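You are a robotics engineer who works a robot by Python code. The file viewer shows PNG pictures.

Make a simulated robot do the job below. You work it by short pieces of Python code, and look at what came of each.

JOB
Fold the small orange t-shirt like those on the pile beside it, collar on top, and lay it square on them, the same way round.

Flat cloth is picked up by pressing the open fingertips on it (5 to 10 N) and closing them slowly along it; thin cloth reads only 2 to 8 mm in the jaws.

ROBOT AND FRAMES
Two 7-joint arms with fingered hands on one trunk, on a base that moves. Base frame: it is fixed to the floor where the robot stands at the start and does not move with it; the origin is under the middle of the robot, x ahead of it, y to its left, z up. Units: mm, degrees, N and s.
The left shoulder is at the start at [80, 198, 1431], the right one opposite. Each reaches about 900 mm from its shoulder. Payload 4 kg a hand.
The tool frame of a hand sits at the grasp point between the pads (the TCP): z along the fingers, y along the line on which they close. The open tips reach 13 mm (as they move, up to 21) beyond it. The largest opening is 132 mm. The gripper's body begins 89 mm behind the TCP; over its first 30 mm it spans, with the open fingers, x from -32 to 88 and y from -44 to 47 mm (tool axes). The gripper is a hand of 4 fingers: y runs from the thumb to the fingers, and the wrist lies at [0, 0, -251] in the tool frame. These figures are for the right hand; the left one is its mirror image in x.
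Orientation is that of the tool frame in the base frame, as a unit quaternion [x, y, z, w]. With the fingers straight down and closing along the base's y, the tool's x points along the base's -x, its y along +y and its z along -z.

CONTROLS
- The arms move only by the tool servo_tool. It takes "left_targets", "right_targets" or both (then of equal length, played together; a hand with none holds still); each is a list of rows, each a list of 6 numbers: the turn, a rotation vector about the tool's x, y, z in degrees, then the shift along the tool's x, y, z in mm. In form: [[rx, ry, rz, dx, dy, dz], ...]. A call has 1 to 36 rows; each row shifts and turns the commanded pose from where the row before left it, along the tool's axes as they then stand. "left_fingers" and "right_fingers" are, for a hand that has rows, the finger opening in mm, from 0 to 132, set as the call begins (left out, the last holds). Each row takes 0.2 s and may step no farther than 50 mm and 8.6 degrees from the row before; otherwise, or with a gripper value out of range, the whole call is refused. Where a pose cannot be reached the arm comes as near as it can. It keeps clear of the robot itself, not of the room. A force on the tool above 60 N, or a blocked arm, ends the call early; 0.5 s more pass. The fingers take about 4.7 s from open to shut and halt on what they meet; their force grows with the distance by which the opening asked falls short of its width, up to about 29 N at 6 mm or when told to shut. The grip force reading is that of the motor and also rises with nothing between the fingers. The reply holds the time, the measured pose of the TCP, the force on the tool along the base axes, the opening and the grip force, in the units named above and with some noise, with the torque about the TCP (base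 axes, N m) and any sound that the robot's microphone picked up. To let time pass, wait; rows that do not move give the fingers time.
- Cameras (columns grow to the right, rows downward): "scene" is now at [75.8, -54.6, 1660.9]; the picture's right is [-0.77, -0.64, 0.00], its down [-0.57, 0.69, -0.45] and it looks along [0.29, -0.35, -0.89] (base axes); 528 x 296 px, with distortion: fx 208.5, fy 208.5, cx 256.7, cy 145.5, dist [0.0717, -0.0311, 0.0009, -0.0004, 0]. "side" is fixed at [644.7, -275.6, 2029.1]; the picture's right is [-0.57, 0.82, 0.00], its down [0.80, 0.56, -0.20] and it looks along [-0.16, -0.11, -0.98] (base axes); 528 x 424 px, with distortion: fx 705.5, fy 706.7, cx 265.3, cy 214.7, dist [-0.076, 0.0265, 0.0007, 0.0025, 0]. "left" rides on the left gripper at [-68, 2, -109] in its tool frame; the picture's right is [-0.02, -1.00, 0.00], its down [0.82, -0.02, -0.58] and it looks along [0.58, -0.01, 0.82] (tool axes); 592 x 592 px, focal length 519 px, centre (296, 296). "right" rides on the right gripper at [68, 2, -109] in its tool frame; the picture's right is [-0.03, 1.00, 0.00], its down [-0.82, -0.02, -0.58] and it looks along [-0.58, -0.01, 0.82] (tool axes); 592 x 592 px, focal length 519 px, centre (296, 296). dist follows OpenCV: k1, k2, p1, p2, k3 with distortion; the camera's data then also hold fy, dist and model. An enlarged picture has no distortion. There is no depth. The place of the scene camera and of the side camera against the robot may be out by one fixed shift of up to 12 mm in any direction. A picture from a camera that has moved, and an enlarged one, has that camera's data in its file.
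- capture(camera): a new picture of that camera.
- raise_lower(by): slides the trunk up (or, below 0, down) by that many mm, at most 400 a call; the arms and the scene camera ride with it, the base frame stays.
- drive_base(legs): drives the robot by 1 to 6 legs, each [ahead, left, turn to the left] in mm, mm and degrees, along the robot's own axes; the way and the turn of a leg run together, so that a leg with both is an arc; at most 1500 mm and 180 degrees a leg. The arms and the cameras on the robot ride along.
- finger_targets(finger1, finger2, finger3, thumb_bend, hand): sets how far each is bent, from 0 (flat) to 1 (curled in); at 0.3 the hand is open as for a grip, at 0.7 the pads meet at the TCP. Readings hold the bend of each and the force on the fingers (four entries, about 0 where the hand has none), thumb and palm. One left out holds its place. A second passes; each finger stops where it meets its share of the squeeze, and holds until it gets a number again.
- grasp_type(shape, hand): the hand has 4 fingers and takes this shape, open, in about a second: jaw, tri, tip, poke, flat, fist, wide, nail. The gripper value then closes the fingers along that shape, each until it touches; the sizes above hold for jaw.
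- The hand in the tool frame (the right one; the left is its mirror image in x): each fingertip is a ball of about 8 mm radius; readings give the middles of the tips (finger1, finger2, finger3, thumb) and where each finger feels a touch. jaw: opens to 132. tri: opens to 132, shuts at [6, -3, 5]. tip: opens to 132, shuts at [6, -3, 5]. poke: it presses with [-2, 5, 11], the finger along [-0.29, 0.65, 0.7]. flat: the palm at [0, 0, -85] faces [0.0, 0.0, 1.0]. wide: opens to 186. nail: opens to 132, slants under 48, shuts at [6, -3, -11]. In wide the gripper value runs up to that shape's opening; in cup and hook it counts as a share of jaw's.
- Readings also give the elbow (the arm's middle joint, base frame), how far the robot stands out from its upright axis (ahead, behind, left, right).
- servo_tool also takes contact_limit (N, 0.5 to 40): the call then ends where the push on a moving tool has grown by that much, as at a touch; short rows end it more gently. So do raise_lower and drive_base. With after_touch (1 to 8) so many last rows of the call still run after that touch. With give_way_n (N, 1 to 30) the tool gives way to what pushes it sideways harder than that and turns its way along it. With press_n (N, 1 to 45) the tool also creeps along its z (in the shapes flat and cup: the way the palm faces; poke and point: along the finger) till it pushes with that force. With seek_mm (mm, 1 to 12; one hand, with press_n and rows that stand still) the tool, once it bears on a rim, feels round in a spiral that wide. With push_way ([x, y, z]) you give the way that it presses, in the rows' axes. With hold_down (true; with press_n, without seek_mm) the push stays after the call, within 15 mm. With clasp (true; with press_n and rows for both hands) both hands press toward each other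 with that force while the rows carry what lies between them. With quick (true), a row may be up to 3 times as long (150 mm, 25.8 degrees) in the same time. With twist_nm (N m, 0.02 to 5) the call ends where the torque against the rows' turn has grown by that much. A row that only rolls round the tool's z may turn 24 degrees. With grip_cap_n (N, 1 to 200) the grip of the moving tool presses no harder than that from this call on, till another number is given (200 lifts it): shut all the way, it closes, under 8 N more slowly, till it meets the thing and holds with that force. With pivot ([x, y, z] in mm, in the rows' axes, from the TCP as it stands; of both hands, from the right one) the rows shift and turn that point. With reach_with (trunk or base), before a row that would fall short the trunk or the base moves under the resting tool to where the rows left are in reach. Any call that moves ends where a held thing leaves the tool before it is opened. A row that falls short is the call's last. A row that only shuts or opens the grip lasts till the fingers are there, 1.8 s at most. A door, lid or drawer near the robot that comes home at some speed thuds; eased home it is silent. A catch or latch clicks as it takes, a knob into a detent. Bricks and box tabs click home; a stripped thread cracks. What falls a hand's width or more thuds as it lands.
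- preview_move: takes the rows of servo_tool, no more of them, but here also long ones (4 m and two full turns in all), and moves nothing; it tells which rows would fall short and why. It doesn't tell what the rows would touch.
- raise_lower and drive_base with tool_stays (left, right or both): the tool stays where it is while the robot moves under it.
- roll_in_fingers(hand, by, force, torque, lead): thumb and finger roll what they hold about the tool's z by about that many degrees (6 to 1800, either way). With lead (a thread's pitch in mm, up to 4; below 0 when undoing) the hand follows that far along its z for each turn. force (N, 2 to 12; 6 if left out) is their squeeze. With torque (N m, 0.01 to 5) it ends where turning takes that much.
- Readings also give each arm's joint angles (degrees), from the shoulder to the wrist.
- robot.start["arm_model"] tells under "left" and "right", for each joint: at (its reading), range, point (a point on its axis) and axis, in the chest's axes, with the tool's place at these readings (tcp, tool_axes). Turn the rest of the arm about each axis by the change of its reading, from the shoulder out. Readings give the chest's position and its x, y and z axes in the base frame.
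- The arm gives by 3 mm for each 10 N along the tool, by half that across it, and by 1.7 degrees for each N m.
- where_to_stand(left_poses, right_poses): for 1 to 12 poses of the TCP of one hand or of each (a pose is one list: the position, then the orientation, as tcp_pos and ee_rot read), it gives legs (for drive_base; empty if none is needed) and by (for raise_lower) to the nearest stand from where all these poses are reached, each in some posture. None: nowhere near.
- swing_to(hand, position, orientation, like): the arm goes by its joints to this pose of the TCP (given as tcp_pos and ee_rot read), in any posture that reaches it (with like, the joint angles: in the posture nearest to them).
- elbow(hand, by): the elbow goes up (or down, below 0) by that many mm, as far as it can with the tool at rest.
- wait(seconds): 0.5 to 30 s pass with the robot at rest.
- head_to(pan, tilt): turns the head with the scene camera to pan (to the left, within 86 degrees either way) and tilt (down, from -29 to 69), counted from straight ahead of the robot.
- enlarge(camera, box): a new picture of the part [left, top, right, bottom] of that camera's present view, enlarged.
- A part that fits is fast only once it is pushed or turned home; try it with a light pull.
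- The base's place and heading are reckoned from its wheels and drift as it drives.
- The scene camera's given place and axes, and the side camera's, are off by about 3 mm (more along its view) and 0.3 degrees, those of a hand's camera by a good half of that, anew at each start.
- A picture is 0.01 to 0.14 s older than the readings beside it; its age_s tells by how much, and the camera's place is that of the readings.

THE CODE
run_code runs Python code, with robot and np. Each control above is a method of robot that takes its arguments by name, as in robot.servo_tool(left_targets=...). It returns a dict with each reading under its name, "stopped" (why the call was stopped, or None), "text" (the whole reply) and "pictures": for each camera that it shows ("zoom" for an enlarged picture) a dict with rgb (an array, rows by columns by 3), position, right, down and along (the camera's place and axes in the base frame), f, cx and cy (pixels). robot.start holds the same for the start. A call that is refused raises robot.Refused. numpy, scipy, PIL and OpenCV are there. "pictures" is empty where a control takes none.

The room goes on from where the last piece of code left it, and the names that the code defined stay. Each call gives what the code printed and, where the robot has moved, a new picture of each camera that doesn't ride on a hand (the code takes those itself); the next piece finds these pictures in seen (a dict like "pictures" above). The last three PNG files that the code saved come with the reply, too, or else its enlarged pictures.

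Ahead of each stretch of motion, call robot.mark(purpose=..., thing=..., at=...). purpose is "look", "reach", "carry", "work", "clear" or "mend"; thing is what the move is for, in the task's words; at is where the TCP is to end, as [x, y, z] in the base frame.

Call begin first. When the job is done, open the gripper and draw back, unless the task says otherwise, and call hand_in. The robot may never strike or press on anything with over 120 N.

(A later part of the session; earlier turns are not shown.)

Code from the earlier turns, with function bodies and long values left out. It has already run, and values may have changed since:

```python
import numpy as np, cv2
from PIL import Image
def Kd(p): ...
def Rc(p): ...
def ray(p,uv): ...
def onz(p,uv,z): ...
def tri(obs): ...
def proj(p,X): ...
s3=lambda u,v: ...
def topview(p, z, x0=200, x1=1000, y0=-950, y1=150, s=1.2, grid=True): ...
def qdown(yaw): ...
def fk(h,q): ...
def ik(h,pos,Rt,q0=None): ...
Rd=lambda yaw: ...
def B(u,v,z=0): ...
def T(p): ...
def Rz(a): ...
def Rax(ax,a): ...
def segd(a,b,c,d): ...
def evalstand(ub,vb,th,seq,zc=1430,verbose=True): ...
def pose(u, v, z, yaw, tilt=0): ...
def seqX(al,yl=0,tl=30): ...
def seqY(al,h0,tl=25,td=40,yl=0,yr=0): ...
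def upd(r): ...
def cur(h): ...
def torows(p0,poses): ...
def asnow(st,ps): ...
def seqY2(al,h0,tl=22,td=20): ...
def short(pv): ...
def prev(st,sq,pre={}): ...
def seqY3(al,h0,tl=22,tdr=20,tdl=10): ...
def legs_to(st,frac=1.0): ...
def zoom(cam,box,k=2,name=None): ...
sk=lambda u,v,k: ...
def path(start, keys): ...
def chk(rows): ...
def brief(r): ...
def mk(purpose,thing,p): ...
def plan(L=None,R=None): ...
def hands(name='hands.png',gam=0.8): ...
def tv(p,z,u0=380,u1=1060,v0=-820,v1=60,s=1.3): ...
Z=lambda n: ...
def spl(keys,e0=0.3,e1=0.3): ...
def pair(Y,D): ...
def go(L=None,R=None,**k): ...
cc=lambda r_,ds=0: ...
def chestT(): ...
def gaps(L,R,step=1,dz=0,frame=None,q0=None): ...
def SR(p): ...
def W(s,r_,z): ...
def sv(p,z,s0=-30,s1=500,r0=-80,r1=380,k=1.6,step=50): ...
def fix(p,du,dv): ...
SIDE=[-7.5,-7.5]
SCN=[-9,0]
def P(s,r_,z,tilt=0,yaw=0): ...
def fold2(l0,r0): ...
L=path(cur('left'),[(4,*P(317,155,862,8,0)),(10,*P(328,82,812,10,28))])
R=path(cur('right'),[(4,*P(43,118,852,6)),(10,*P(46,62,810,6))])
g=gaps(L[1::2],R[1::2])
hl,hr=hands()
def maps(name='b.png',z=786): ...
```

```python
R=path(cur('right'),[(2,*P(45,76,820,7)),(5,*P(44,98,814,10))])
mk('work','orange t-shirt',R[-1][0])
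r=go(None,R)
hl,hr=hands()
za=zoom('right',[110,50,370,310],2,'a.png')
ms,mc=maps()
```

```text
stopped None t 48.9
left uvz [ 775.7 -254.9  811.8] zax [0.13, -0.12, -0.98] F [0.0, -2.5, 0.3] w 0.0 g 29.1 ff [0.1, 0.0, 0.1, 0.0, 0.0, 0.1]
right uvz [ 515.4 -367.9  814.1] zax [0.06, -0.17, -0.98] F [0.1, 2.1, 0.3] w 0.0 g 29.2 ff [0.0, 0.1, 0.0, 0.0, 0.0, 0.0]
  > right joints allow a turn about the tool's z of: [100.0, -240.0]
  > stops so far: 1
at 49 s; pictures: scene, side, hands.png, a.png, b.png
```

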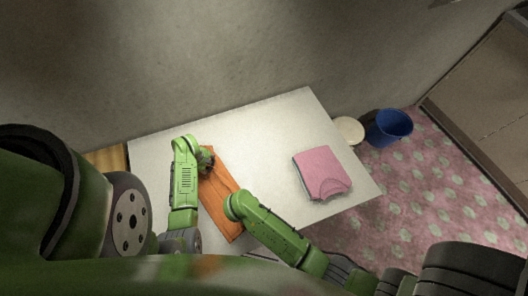

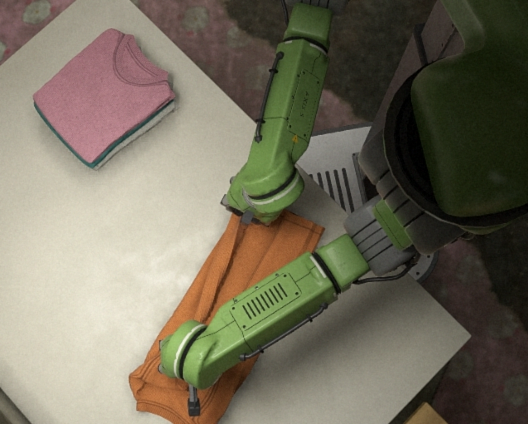

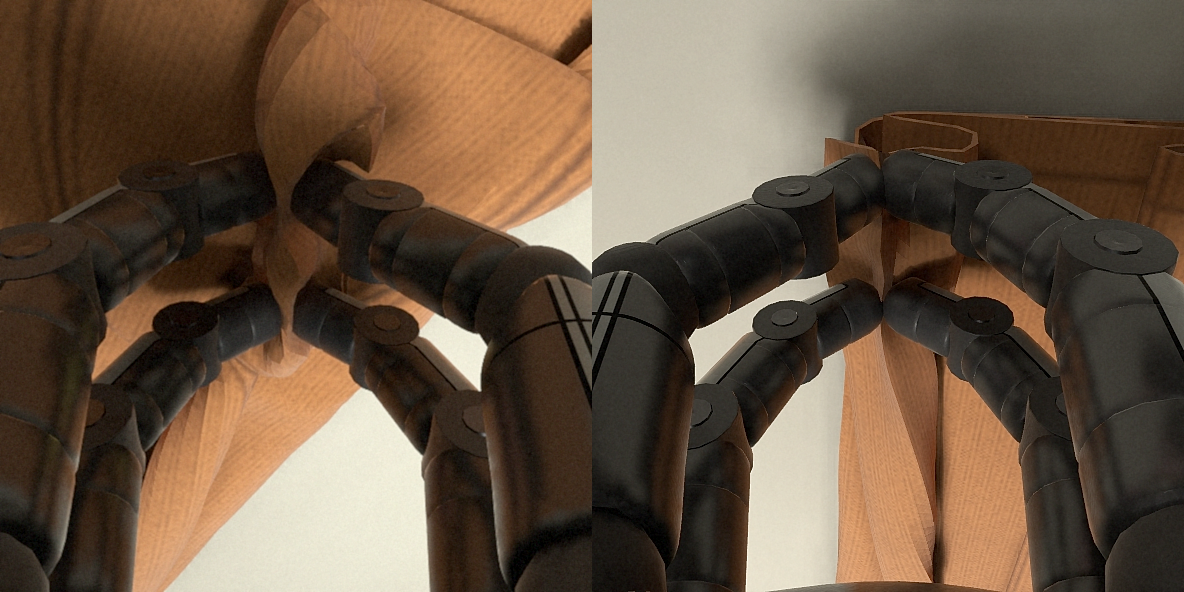

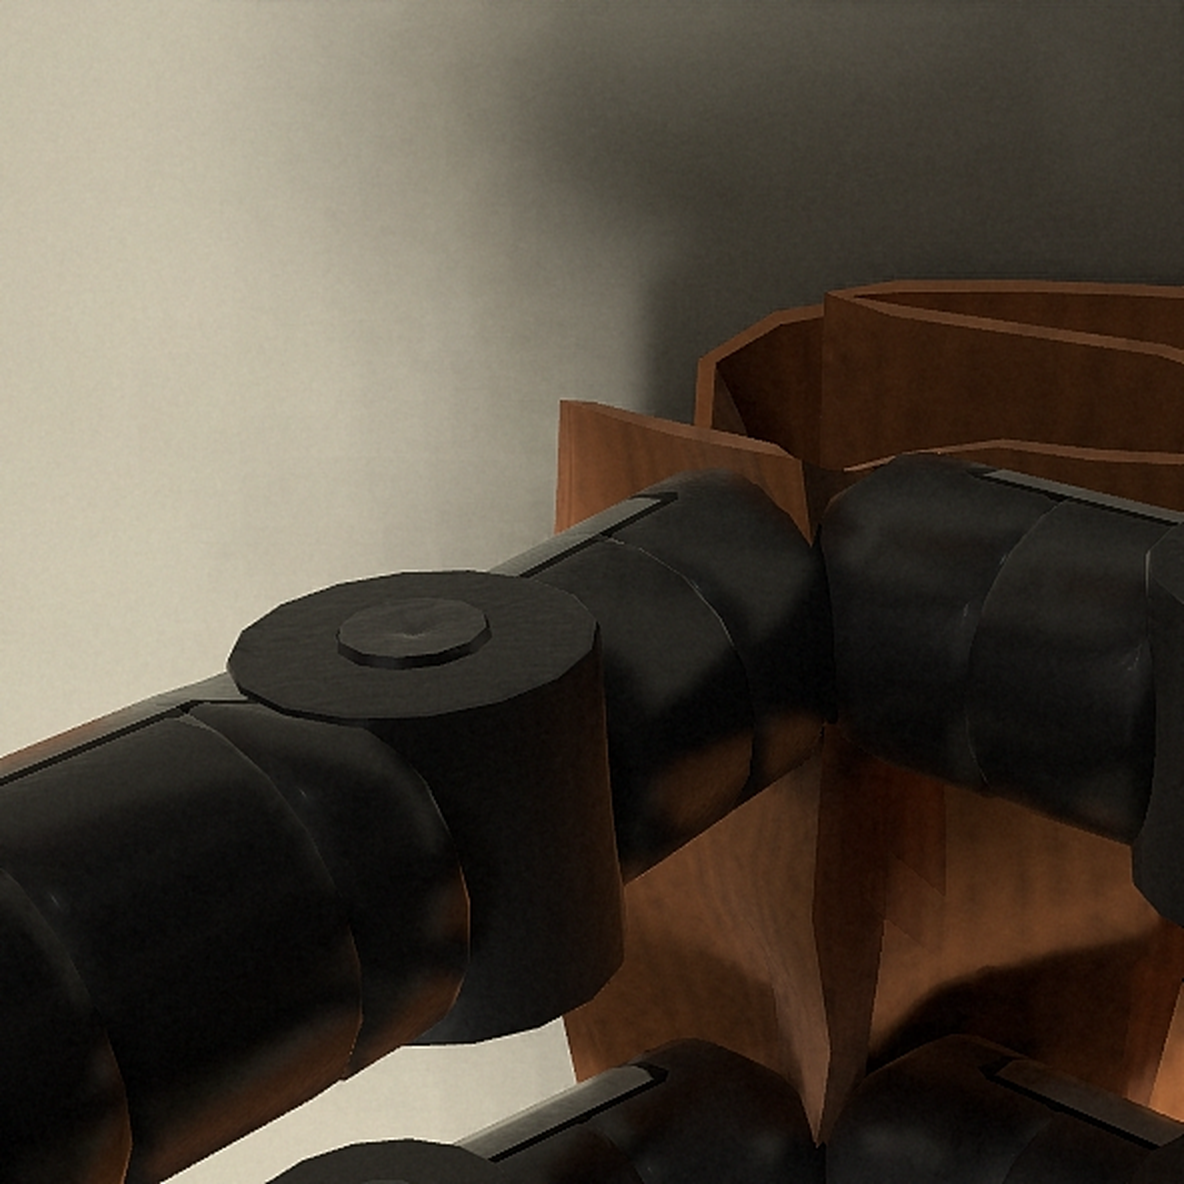

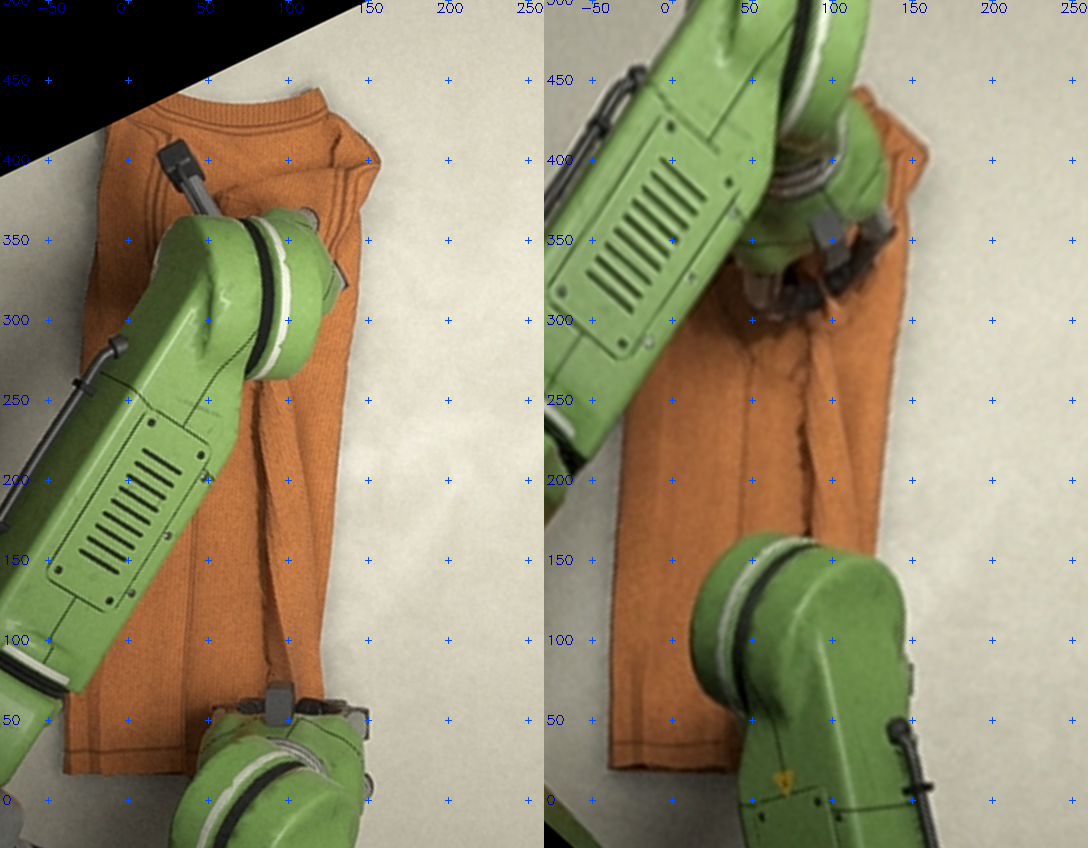

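```python
R=path(cur('right'),[(4,*P(45,66,809,4))])
mk('mend','orange t-shirt',R[-1][0])
r=go(None,R)
# open while drifting forward, so the trailing fingertips stay nearly in place
nL=np.array([-np.sin(np.radians(28)),-np.cos(np.radians(28))])
L=path(cur('left'),[(9,*P(328+10*nL[0],82+10*nL[1],811,5,28))])
R=path(cur('right'),[(9,*P(45,62,808,0))])
mk('clear','orange t-shirt',L[-1][0])
r=go(L,R,left_fingers=52,right_fingers=52)
hl,hr=hands()
za=zoom('right',[100,50,460,410],2,'a.png')
ms,mc=maps()
```

```text
stopped None t 49.9
left uvz [ 775.7 -254.9  811.8] zax [0.13, -0.12, -0.98] F [0.1, -2.4, 0.2] w 0.0 g 28.9 ff [0.0, 0.0, 0.0, 0.0, 0.0, 0.1]
right uvz [ 504.5 -336.3  809.2] zax [0.03, -0.07, -1.0] F [1.6, 0.2, -0.6] w 0.0 g 29.1 ff [0.1, 0.1, 0.0, 0.0, 0.0, 0.1]
  > right joints allow a turn about the tool's z of: [100.0, -240.0]
  > stops so far: 1
stopped None t 52.3
left uvz [ 769.9 -247.9  810.7] zax [0.07, -0.06, -1.0] F [-0.2, -1.5, -1.4] w 21.5 g 1.1 ff [0.0, 0.1, 0.1, 0.1, 0.0, 0.0]
right uvz [ 503.6 -332.8  807.7] zax [-0.0, 0.0, -1.0] F [-0.4, 0.3, -1.2] w 29.5 g 1.0 ff [0.0, 0.1, 0.0, 0.0, 0.1, 0.0]
  > left joints allow a turn about the tool's z of: [110.0, -230.0]
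  > right joints allow a turn about the tool's z of: [100.0, -240.0]
  > stops so far: 1
at 52 s; pictures: scene, side, hands.png, a.png, b.png
```

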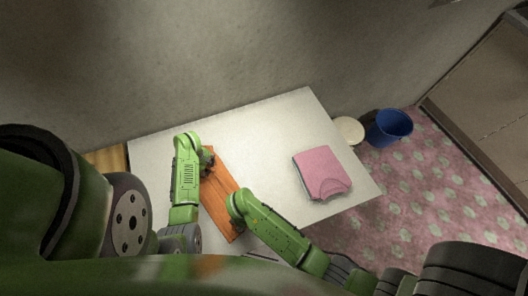

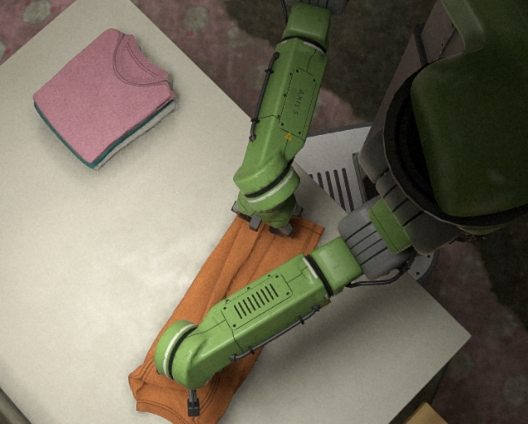

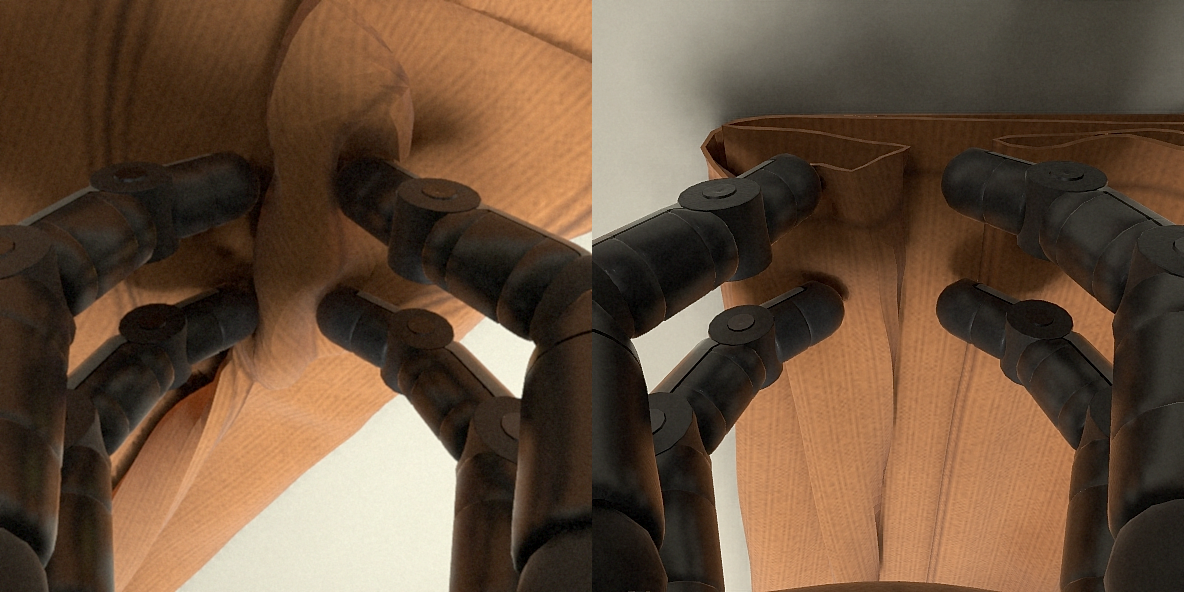

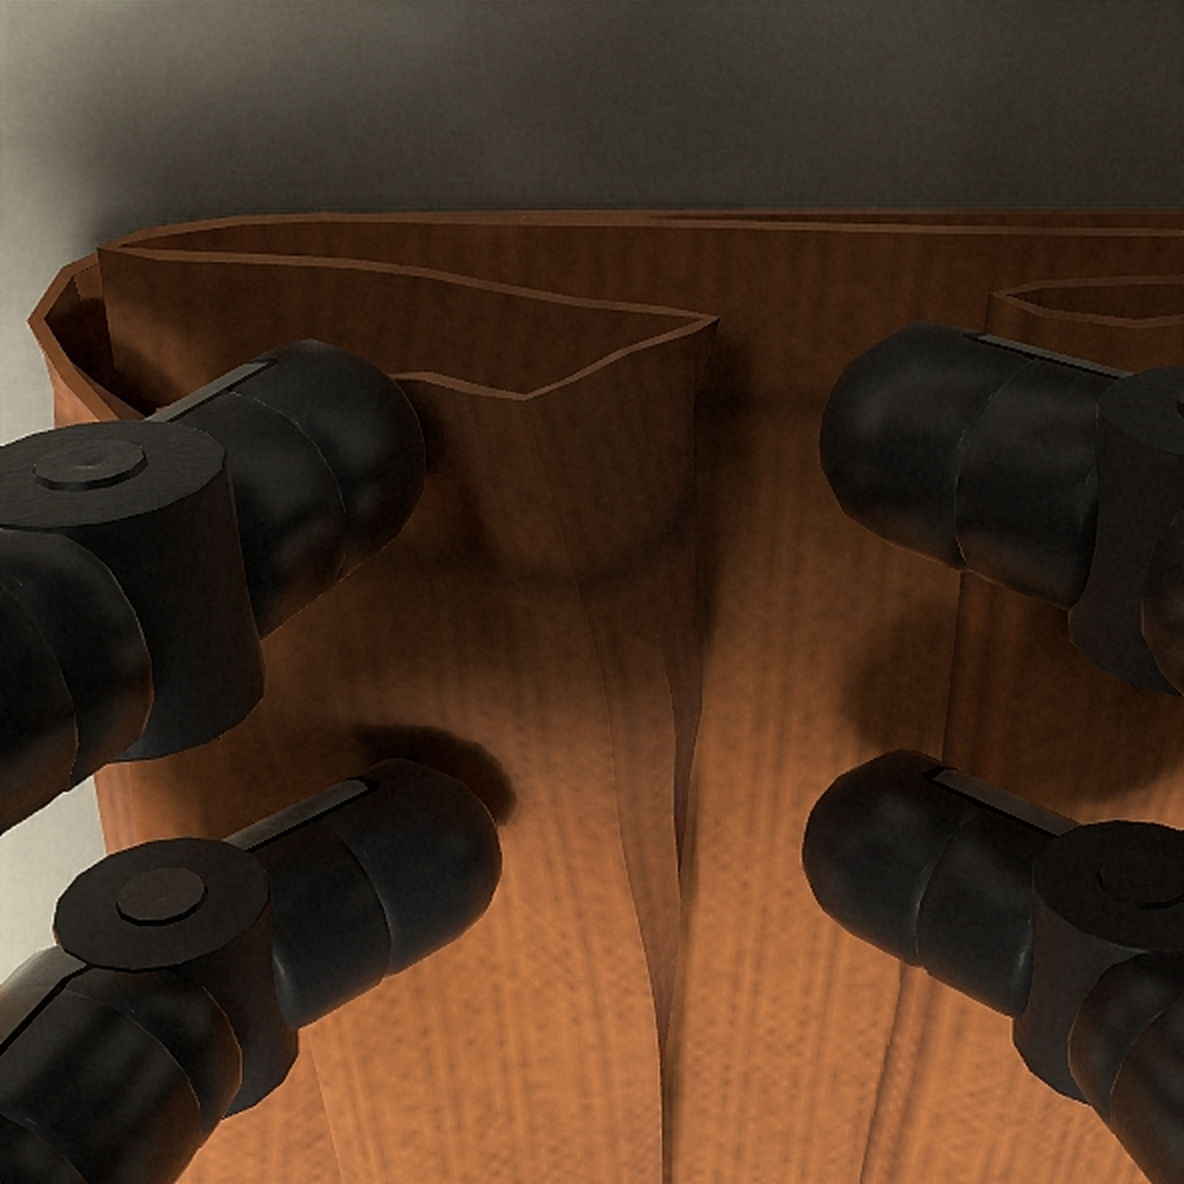

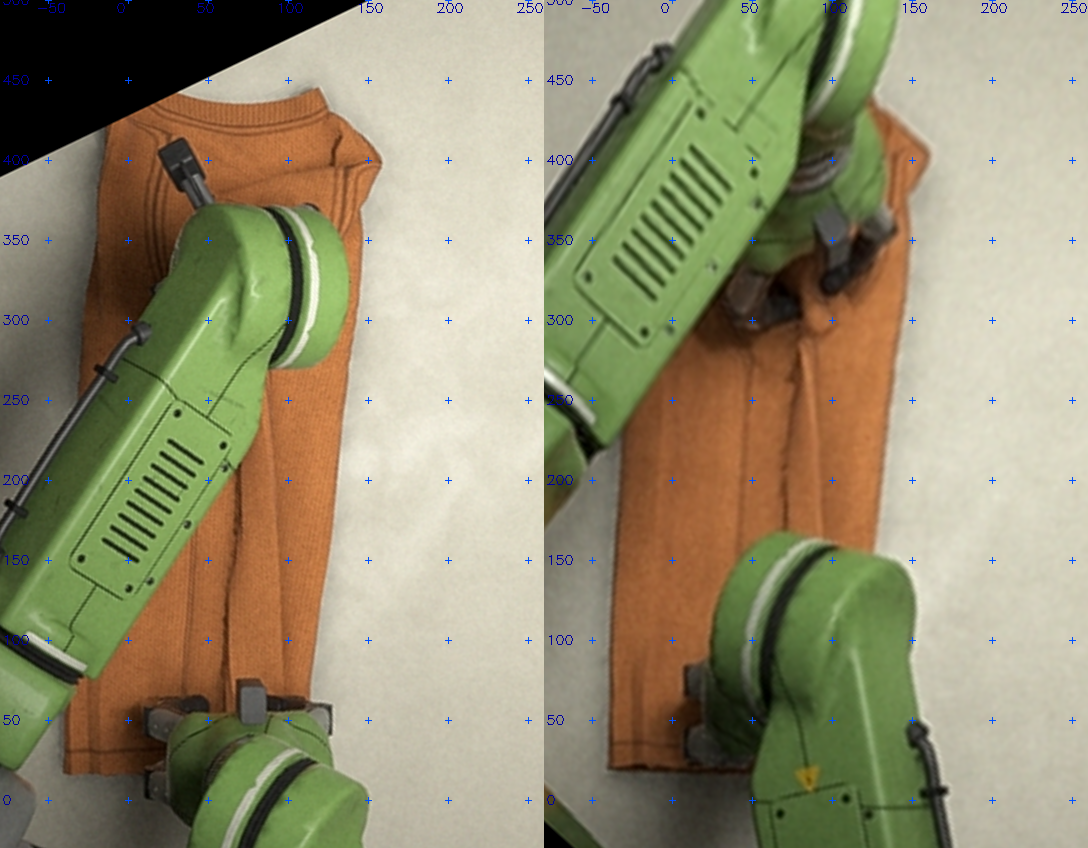

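```python
sL=SR(cur('left')[0]);print(sL,SR(cur('right')[0]))
L=path(cur('left'),[(9,*P(sL[0]+62*nL[0],sL[1]+62*nL[1],807.5,2,28))])
R=path(cur('right'),[(9,*P(45,2,803.5,-4))])
g=gaps(L[::2],R[::2]);print(g)
assert min(x[0] for x in g)>118
mk('work','orange t-shirt',L[-1][0])
r=go(L,R)
hl,hr=hands()
za=zoom('right',[20,50,380,410],2,'a.png')
ms,mc=maps()
```

```text
[324.4  73.2 810.7] [ 45.2  62.  807.7]
[(160, 2, 2, 0, 0), (154, 2, 2, 0, 0), (146, 2, 2, 0, 0), (138, 2, 2, 0, 0), (134, 2, 2, 0, 0)]
stopped None t 54.5
left uvz [ 722.6 -206.5  807.8] zax [0.03, -0.02, -1.0] F [0.3, -0.6, 0.2] w 19.3 g 0.5 ff [0.0, 0.0, 0.0, 0.0, 0.0, 0.0]
right uvz [ 482.5 -276.6  802.9] zax [-0.02, 0.06, -1.0] F [2.0, -1.4, -0.8] w 28.5 g 0.9 ff [0.0, 0.1, 0.0, 0.1, 0.1, 0.0]
  > left joints allow a turn about the tool's z of: [110.0, -240.0]
  > right joints allow a turn about the tool's z of: [90.0, -250.0]
  > stops so far: 1
at 55 s; pictures: scene, side, hands.png, a.png, b.png
```

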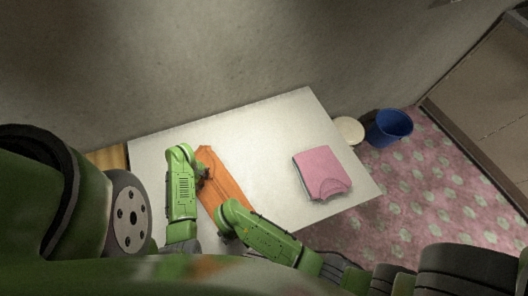

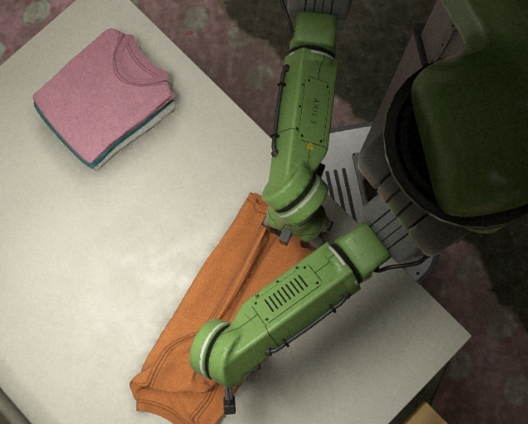

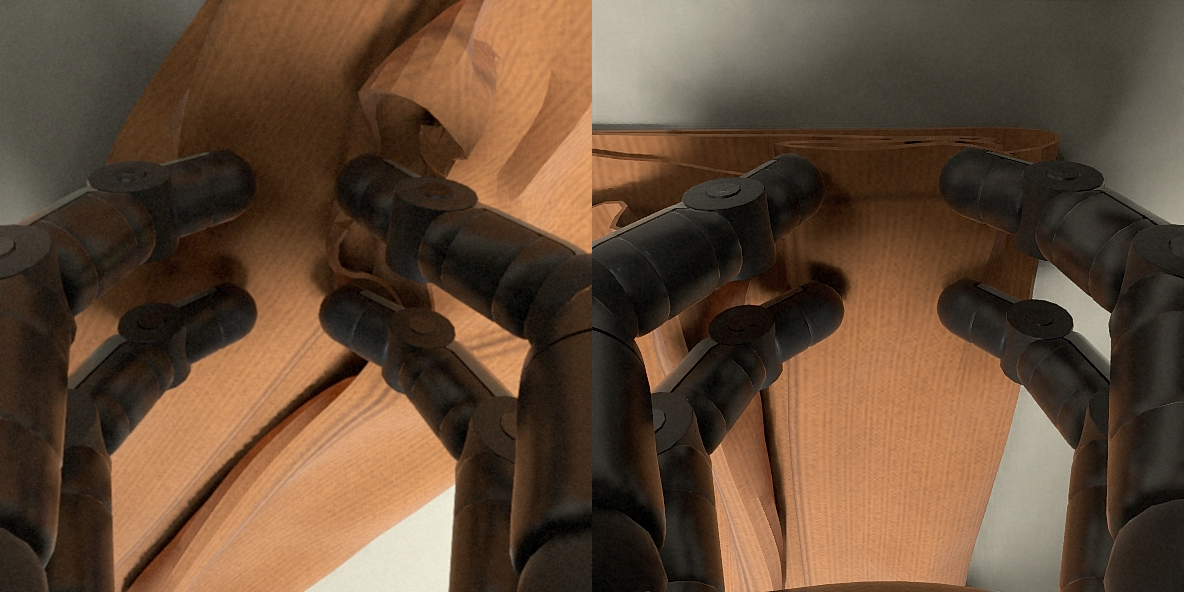

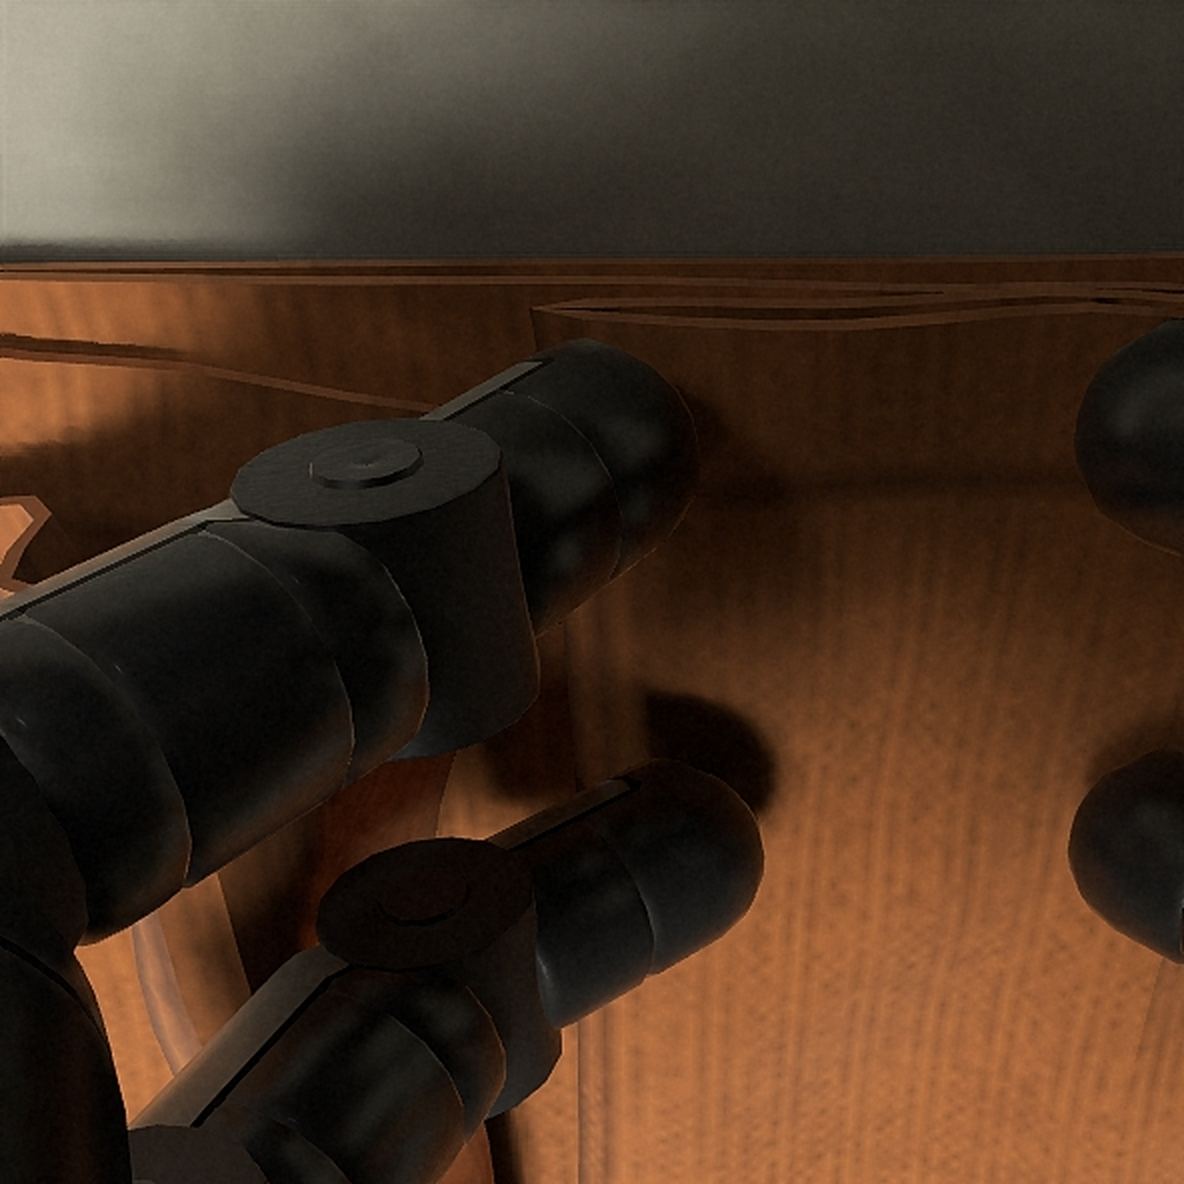

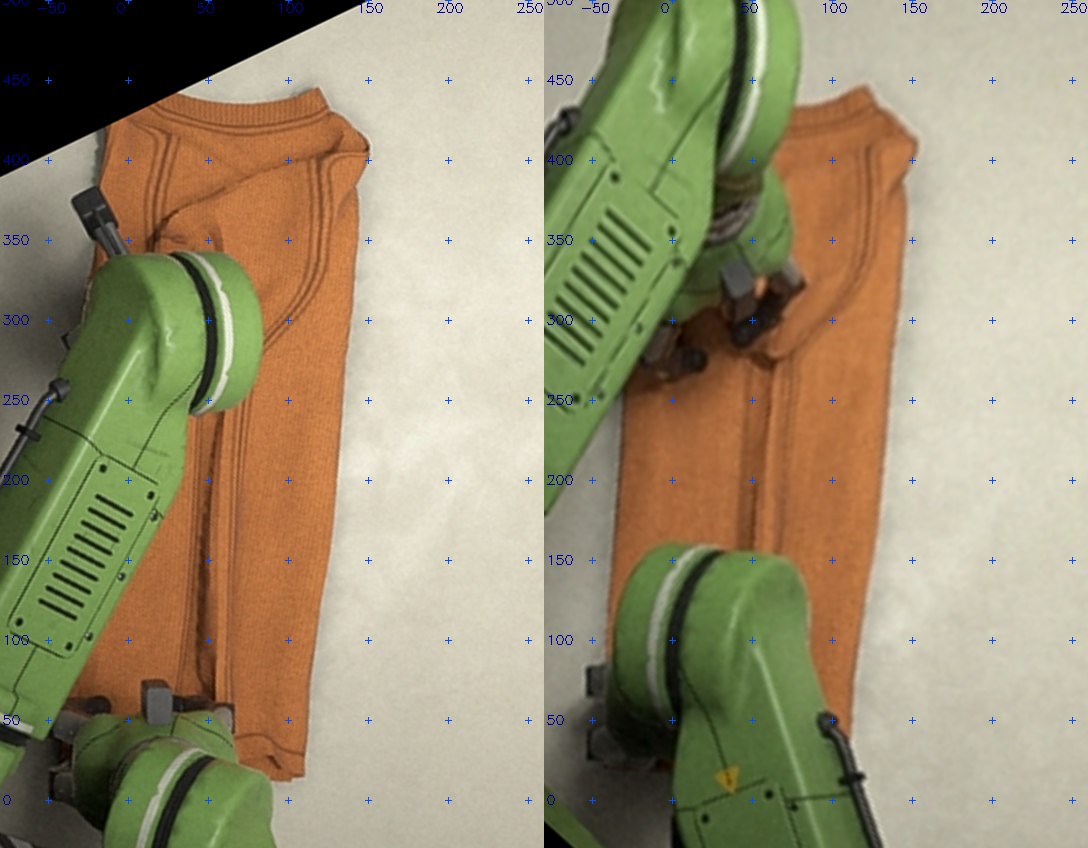

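```python
sL=SR(cur('left')[0])
L=path(cur('left'),[(3,*P(sL[0]-5,sL[1]-10,830,0,30)),(8,*P(sL[0]-10,sL[1]-25,900,0,45))])
R=path(cur('right'),[(3,*P(45,-3,826,-6)),(8,*P(40,45,900,-2,20))])
g=gaps(L[1::2],R[1::2]);print(g)
assert min(x[0] for x in g)>118
mk('clear','orange t-shirt',L[-1][0])
r=go(L,R,left_fingers=50,right_fingers=50)
hl,hr=hands()
ms,mc=maps()
za=zoom('side',[110,170,340,424],2,'a.png')
```

```text
[(134, 2, 2, 0, 0), (135, 2, 2, 0, 0), (148, 2, 2, 0, 0), (161, 2, 3, 0, 0)]
stopped None t 56.8
left uvz [ 705.5 -186.   900. ] zax [-0.0, -0.01, -1.0] F [0.9, -0.1, -0.4] w 49.5 g 0.0 ff [0.0, 0.0, 0.1, 0.0, 0.0, 0.0]
right uvz [ 492.6 -318.6  900.3] zax [-0.02, 0.03, -1.0] F [1.7, 2.3, -1.2] w 50.5 g 0.1 ff [0.1, 0.0, 0.1, 0.1, 0.0, 0.0]
  > left joints allow a turn about the tool's z of: [110.0, -240.0]
  > right joints allow a turn about the tool's z of: [140.0, -210.0]
  > stops so far: 1
at 57 s; pictures: scene, side, hands.png, b.png, a.png
```

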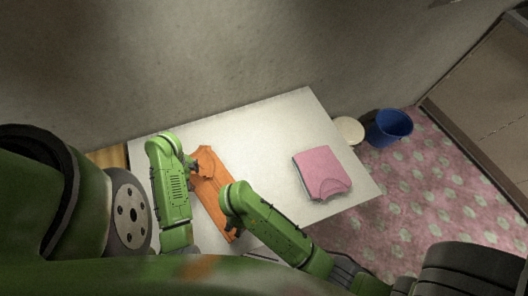

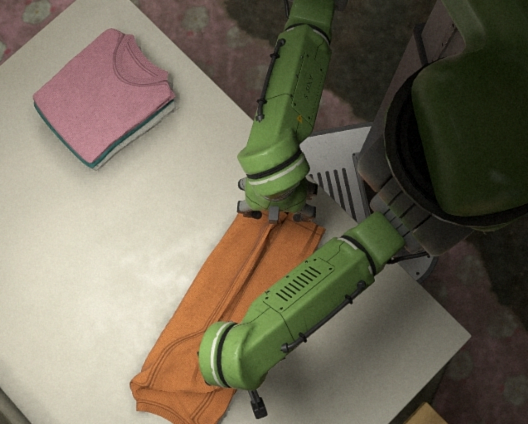

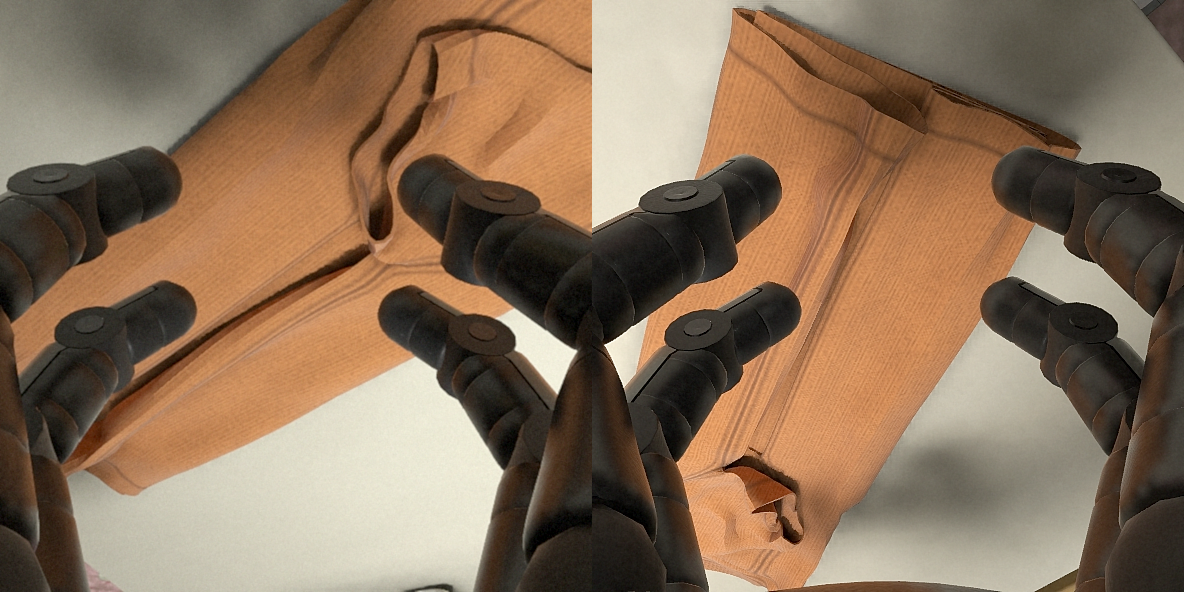

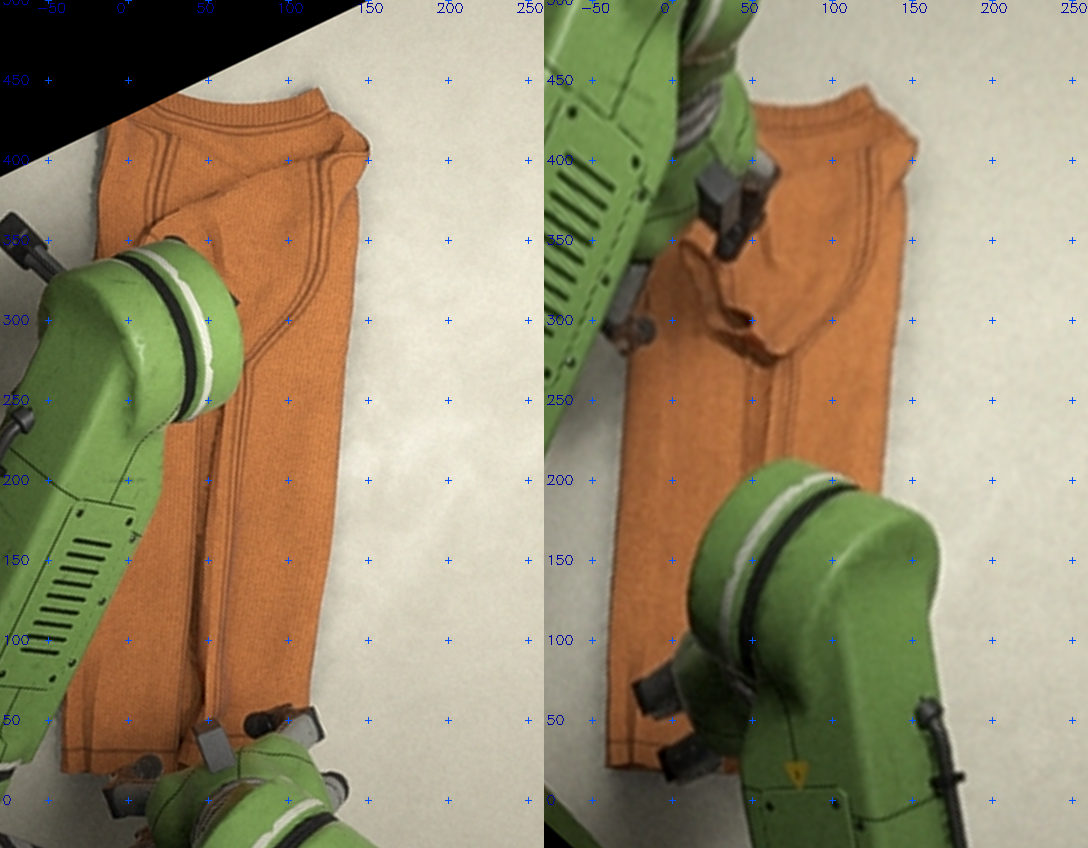

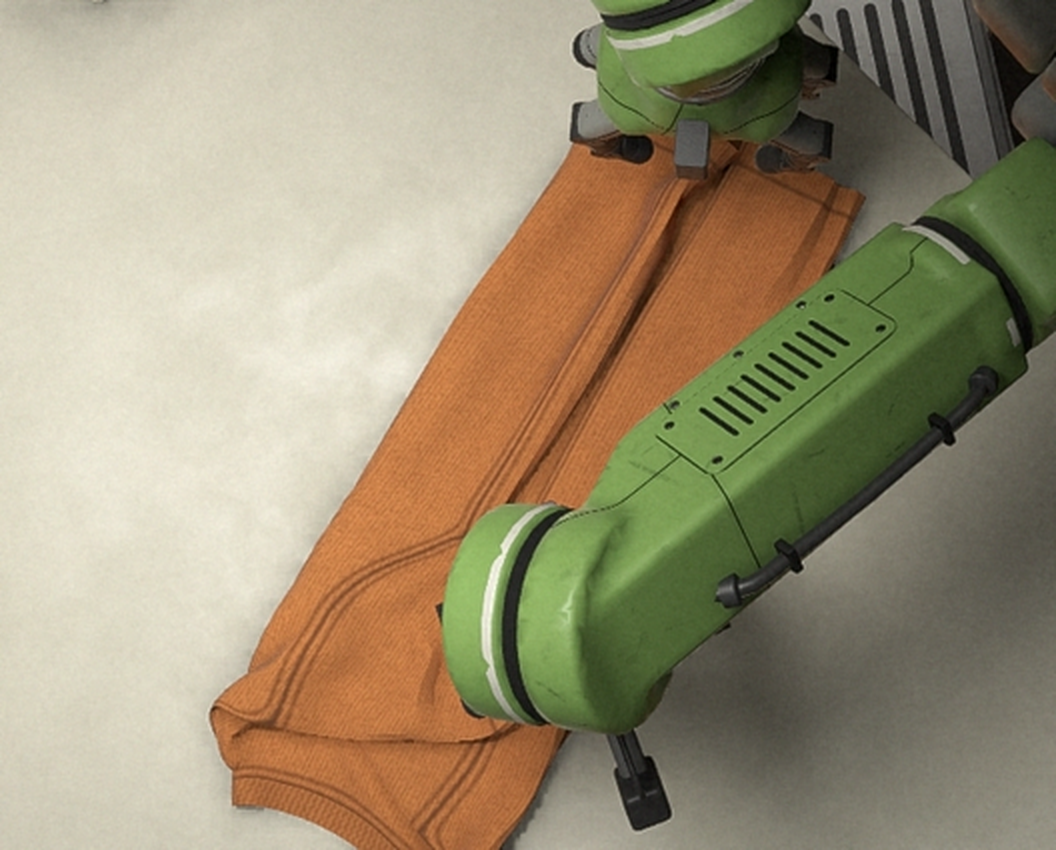

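```python
za=zoom('left',[310,0,592,290],2,'a.png')
zb=zoom('right',[70,420,250,592],2,'b.png')
zc2=zoom('scene',[180,140,230,190],2.5,'c.png')
```

```text
at 57 s; pictures: a.png, b.png, c.png
```

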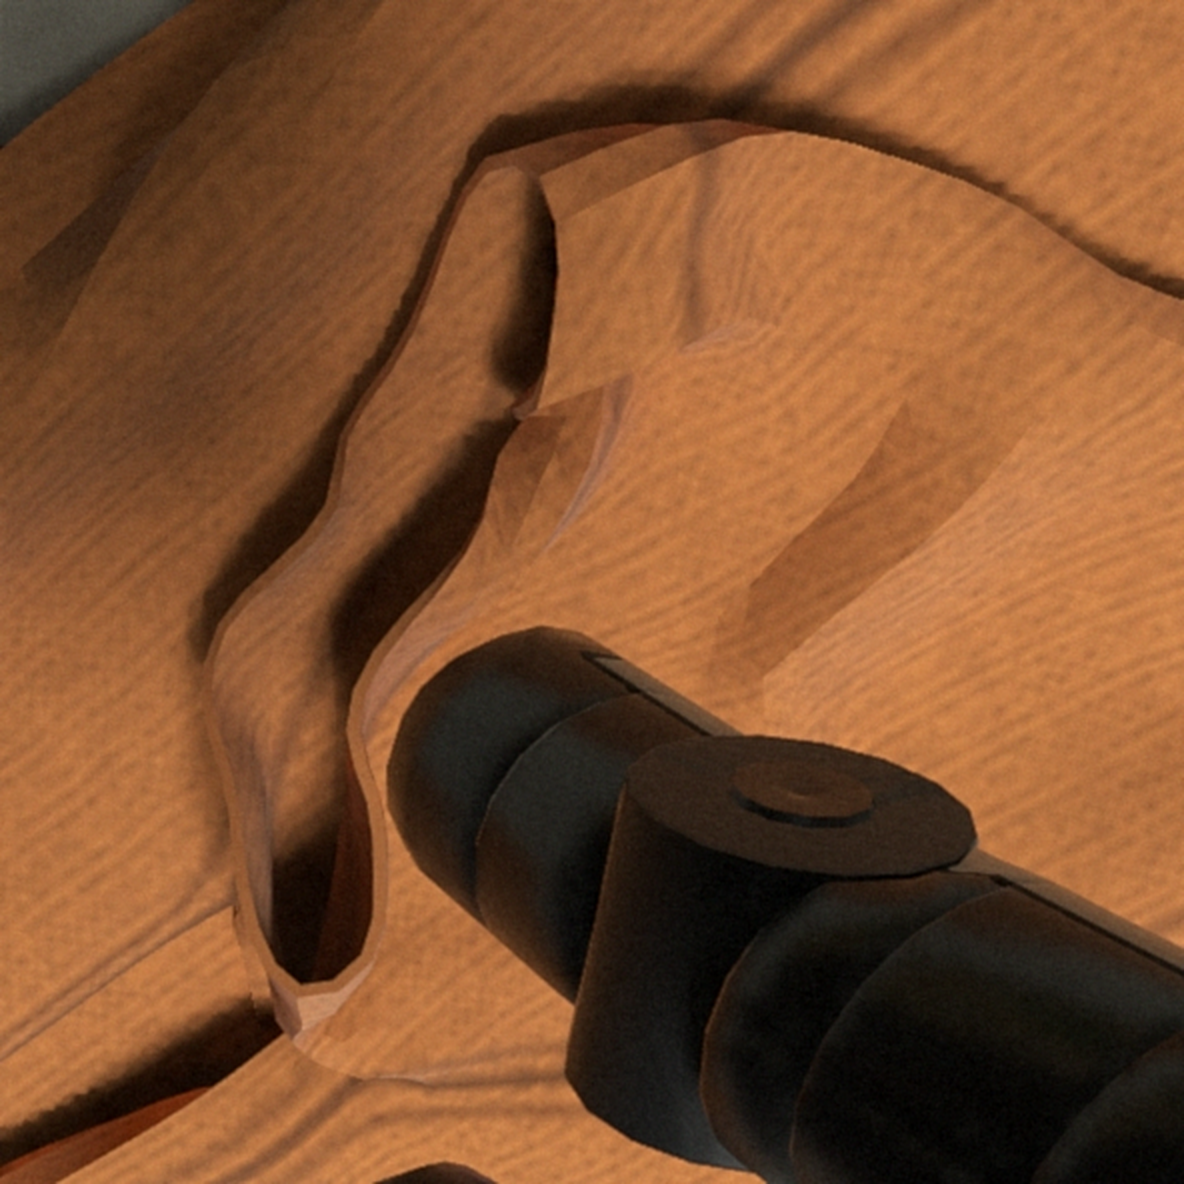

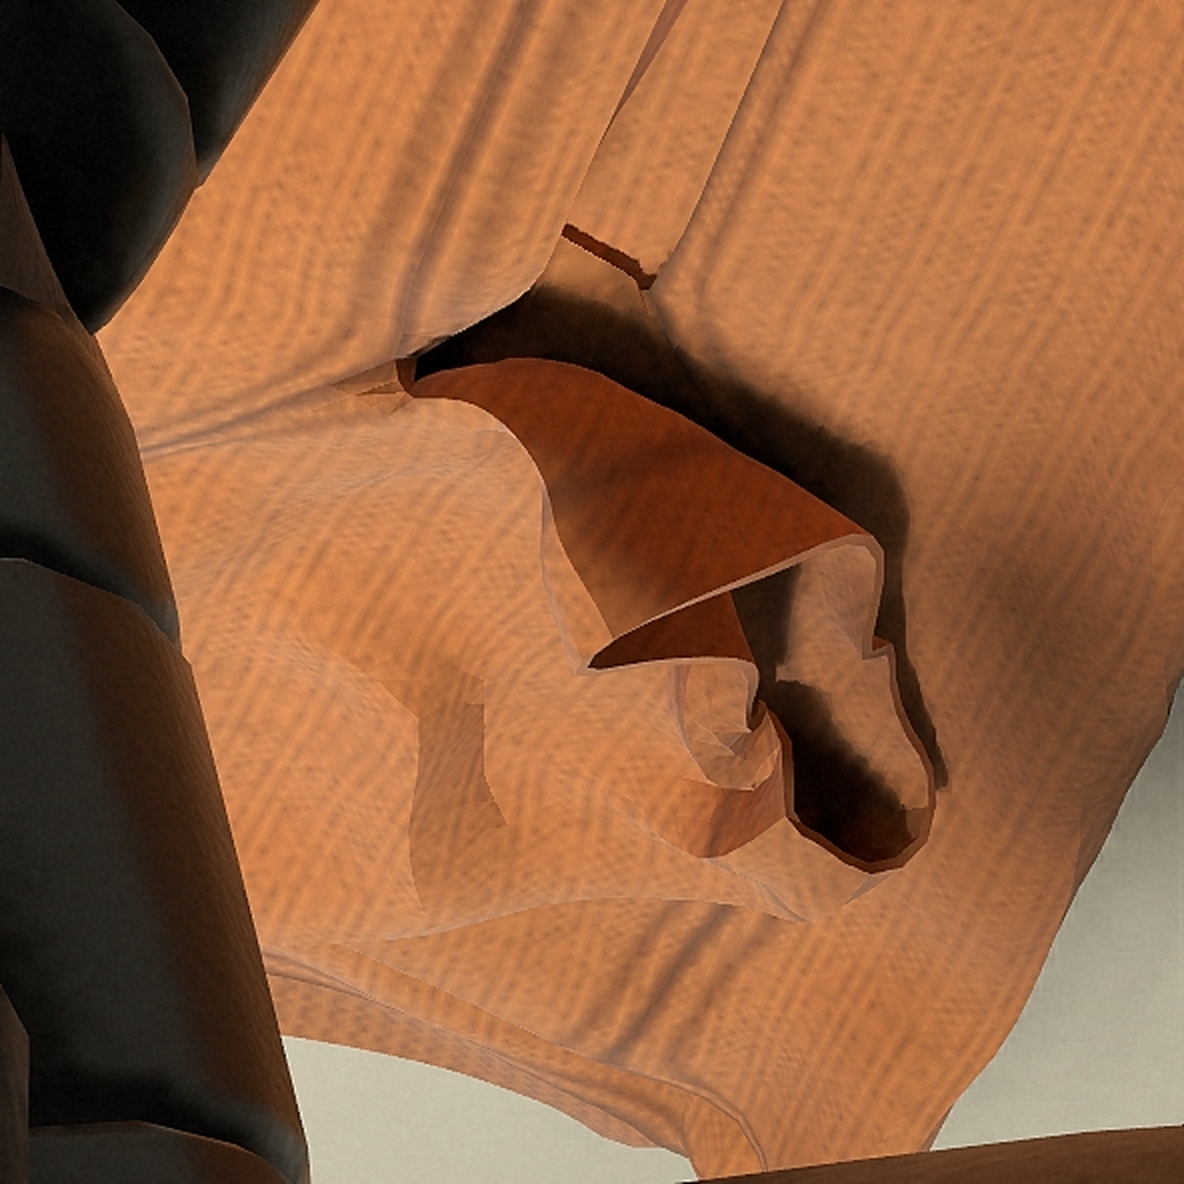

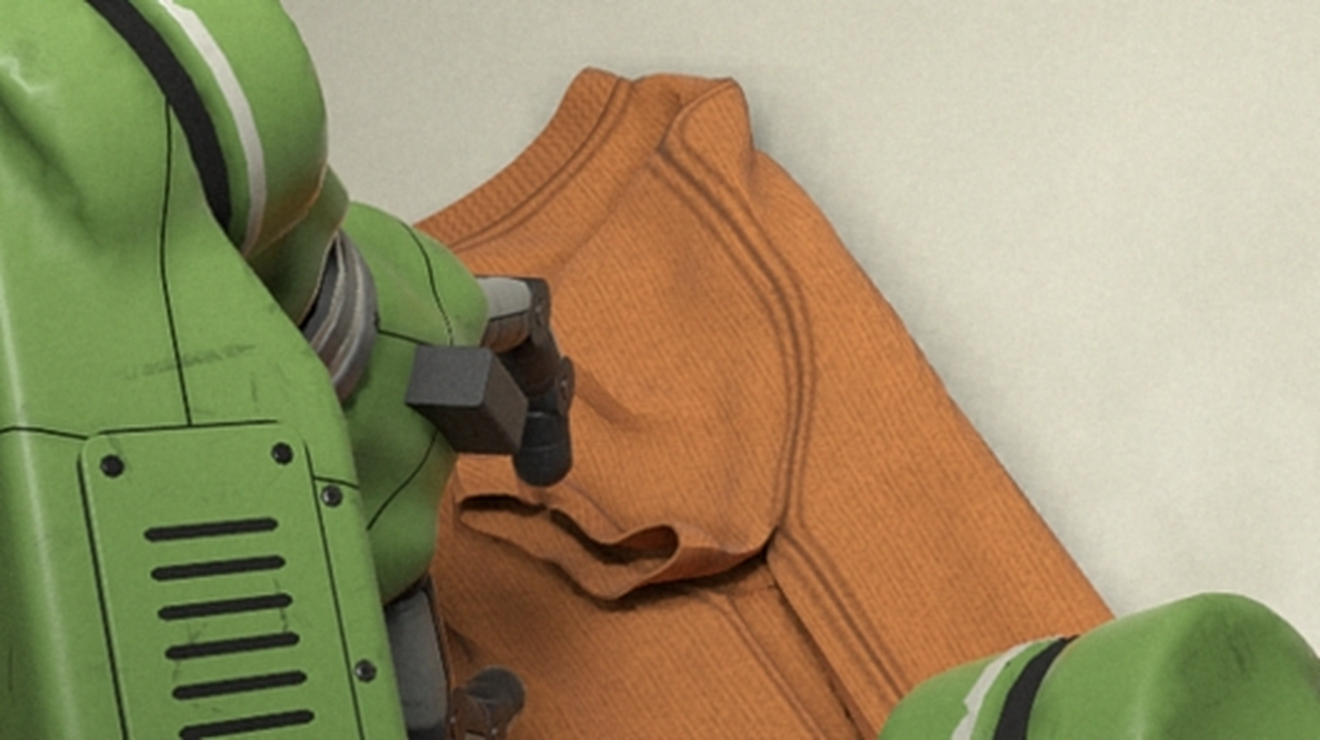

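```python
for n,a,b in [('low corner',(300,1020),(590,668)),('top end',(530,170),(872,868)),('bottom layer kink',(208,660),(875,540)),('top layer kink',(520,412),(755,712)),('pit1',(237,910),(650,290))]:
    x,e=tri([(za,sk(*a,2)),(zb,sk(*b,2))]);print(n,SR(x),e)
```

```text
low corner [280.5  47.5 820.8] [1.8, 1.8]
top end [345.9   6.2 798.4] [3.7, 3.7]
bottom layer kink [293.6  20.6 794.2] [1.4, 1.4]
top layer kink [332.4  24.6 790.8] [2.4, 2.4]
pit1 [274.   50.  783.5] [0.9, 0.9]
at 57 s; pictures: none, as the robot has not moved
```

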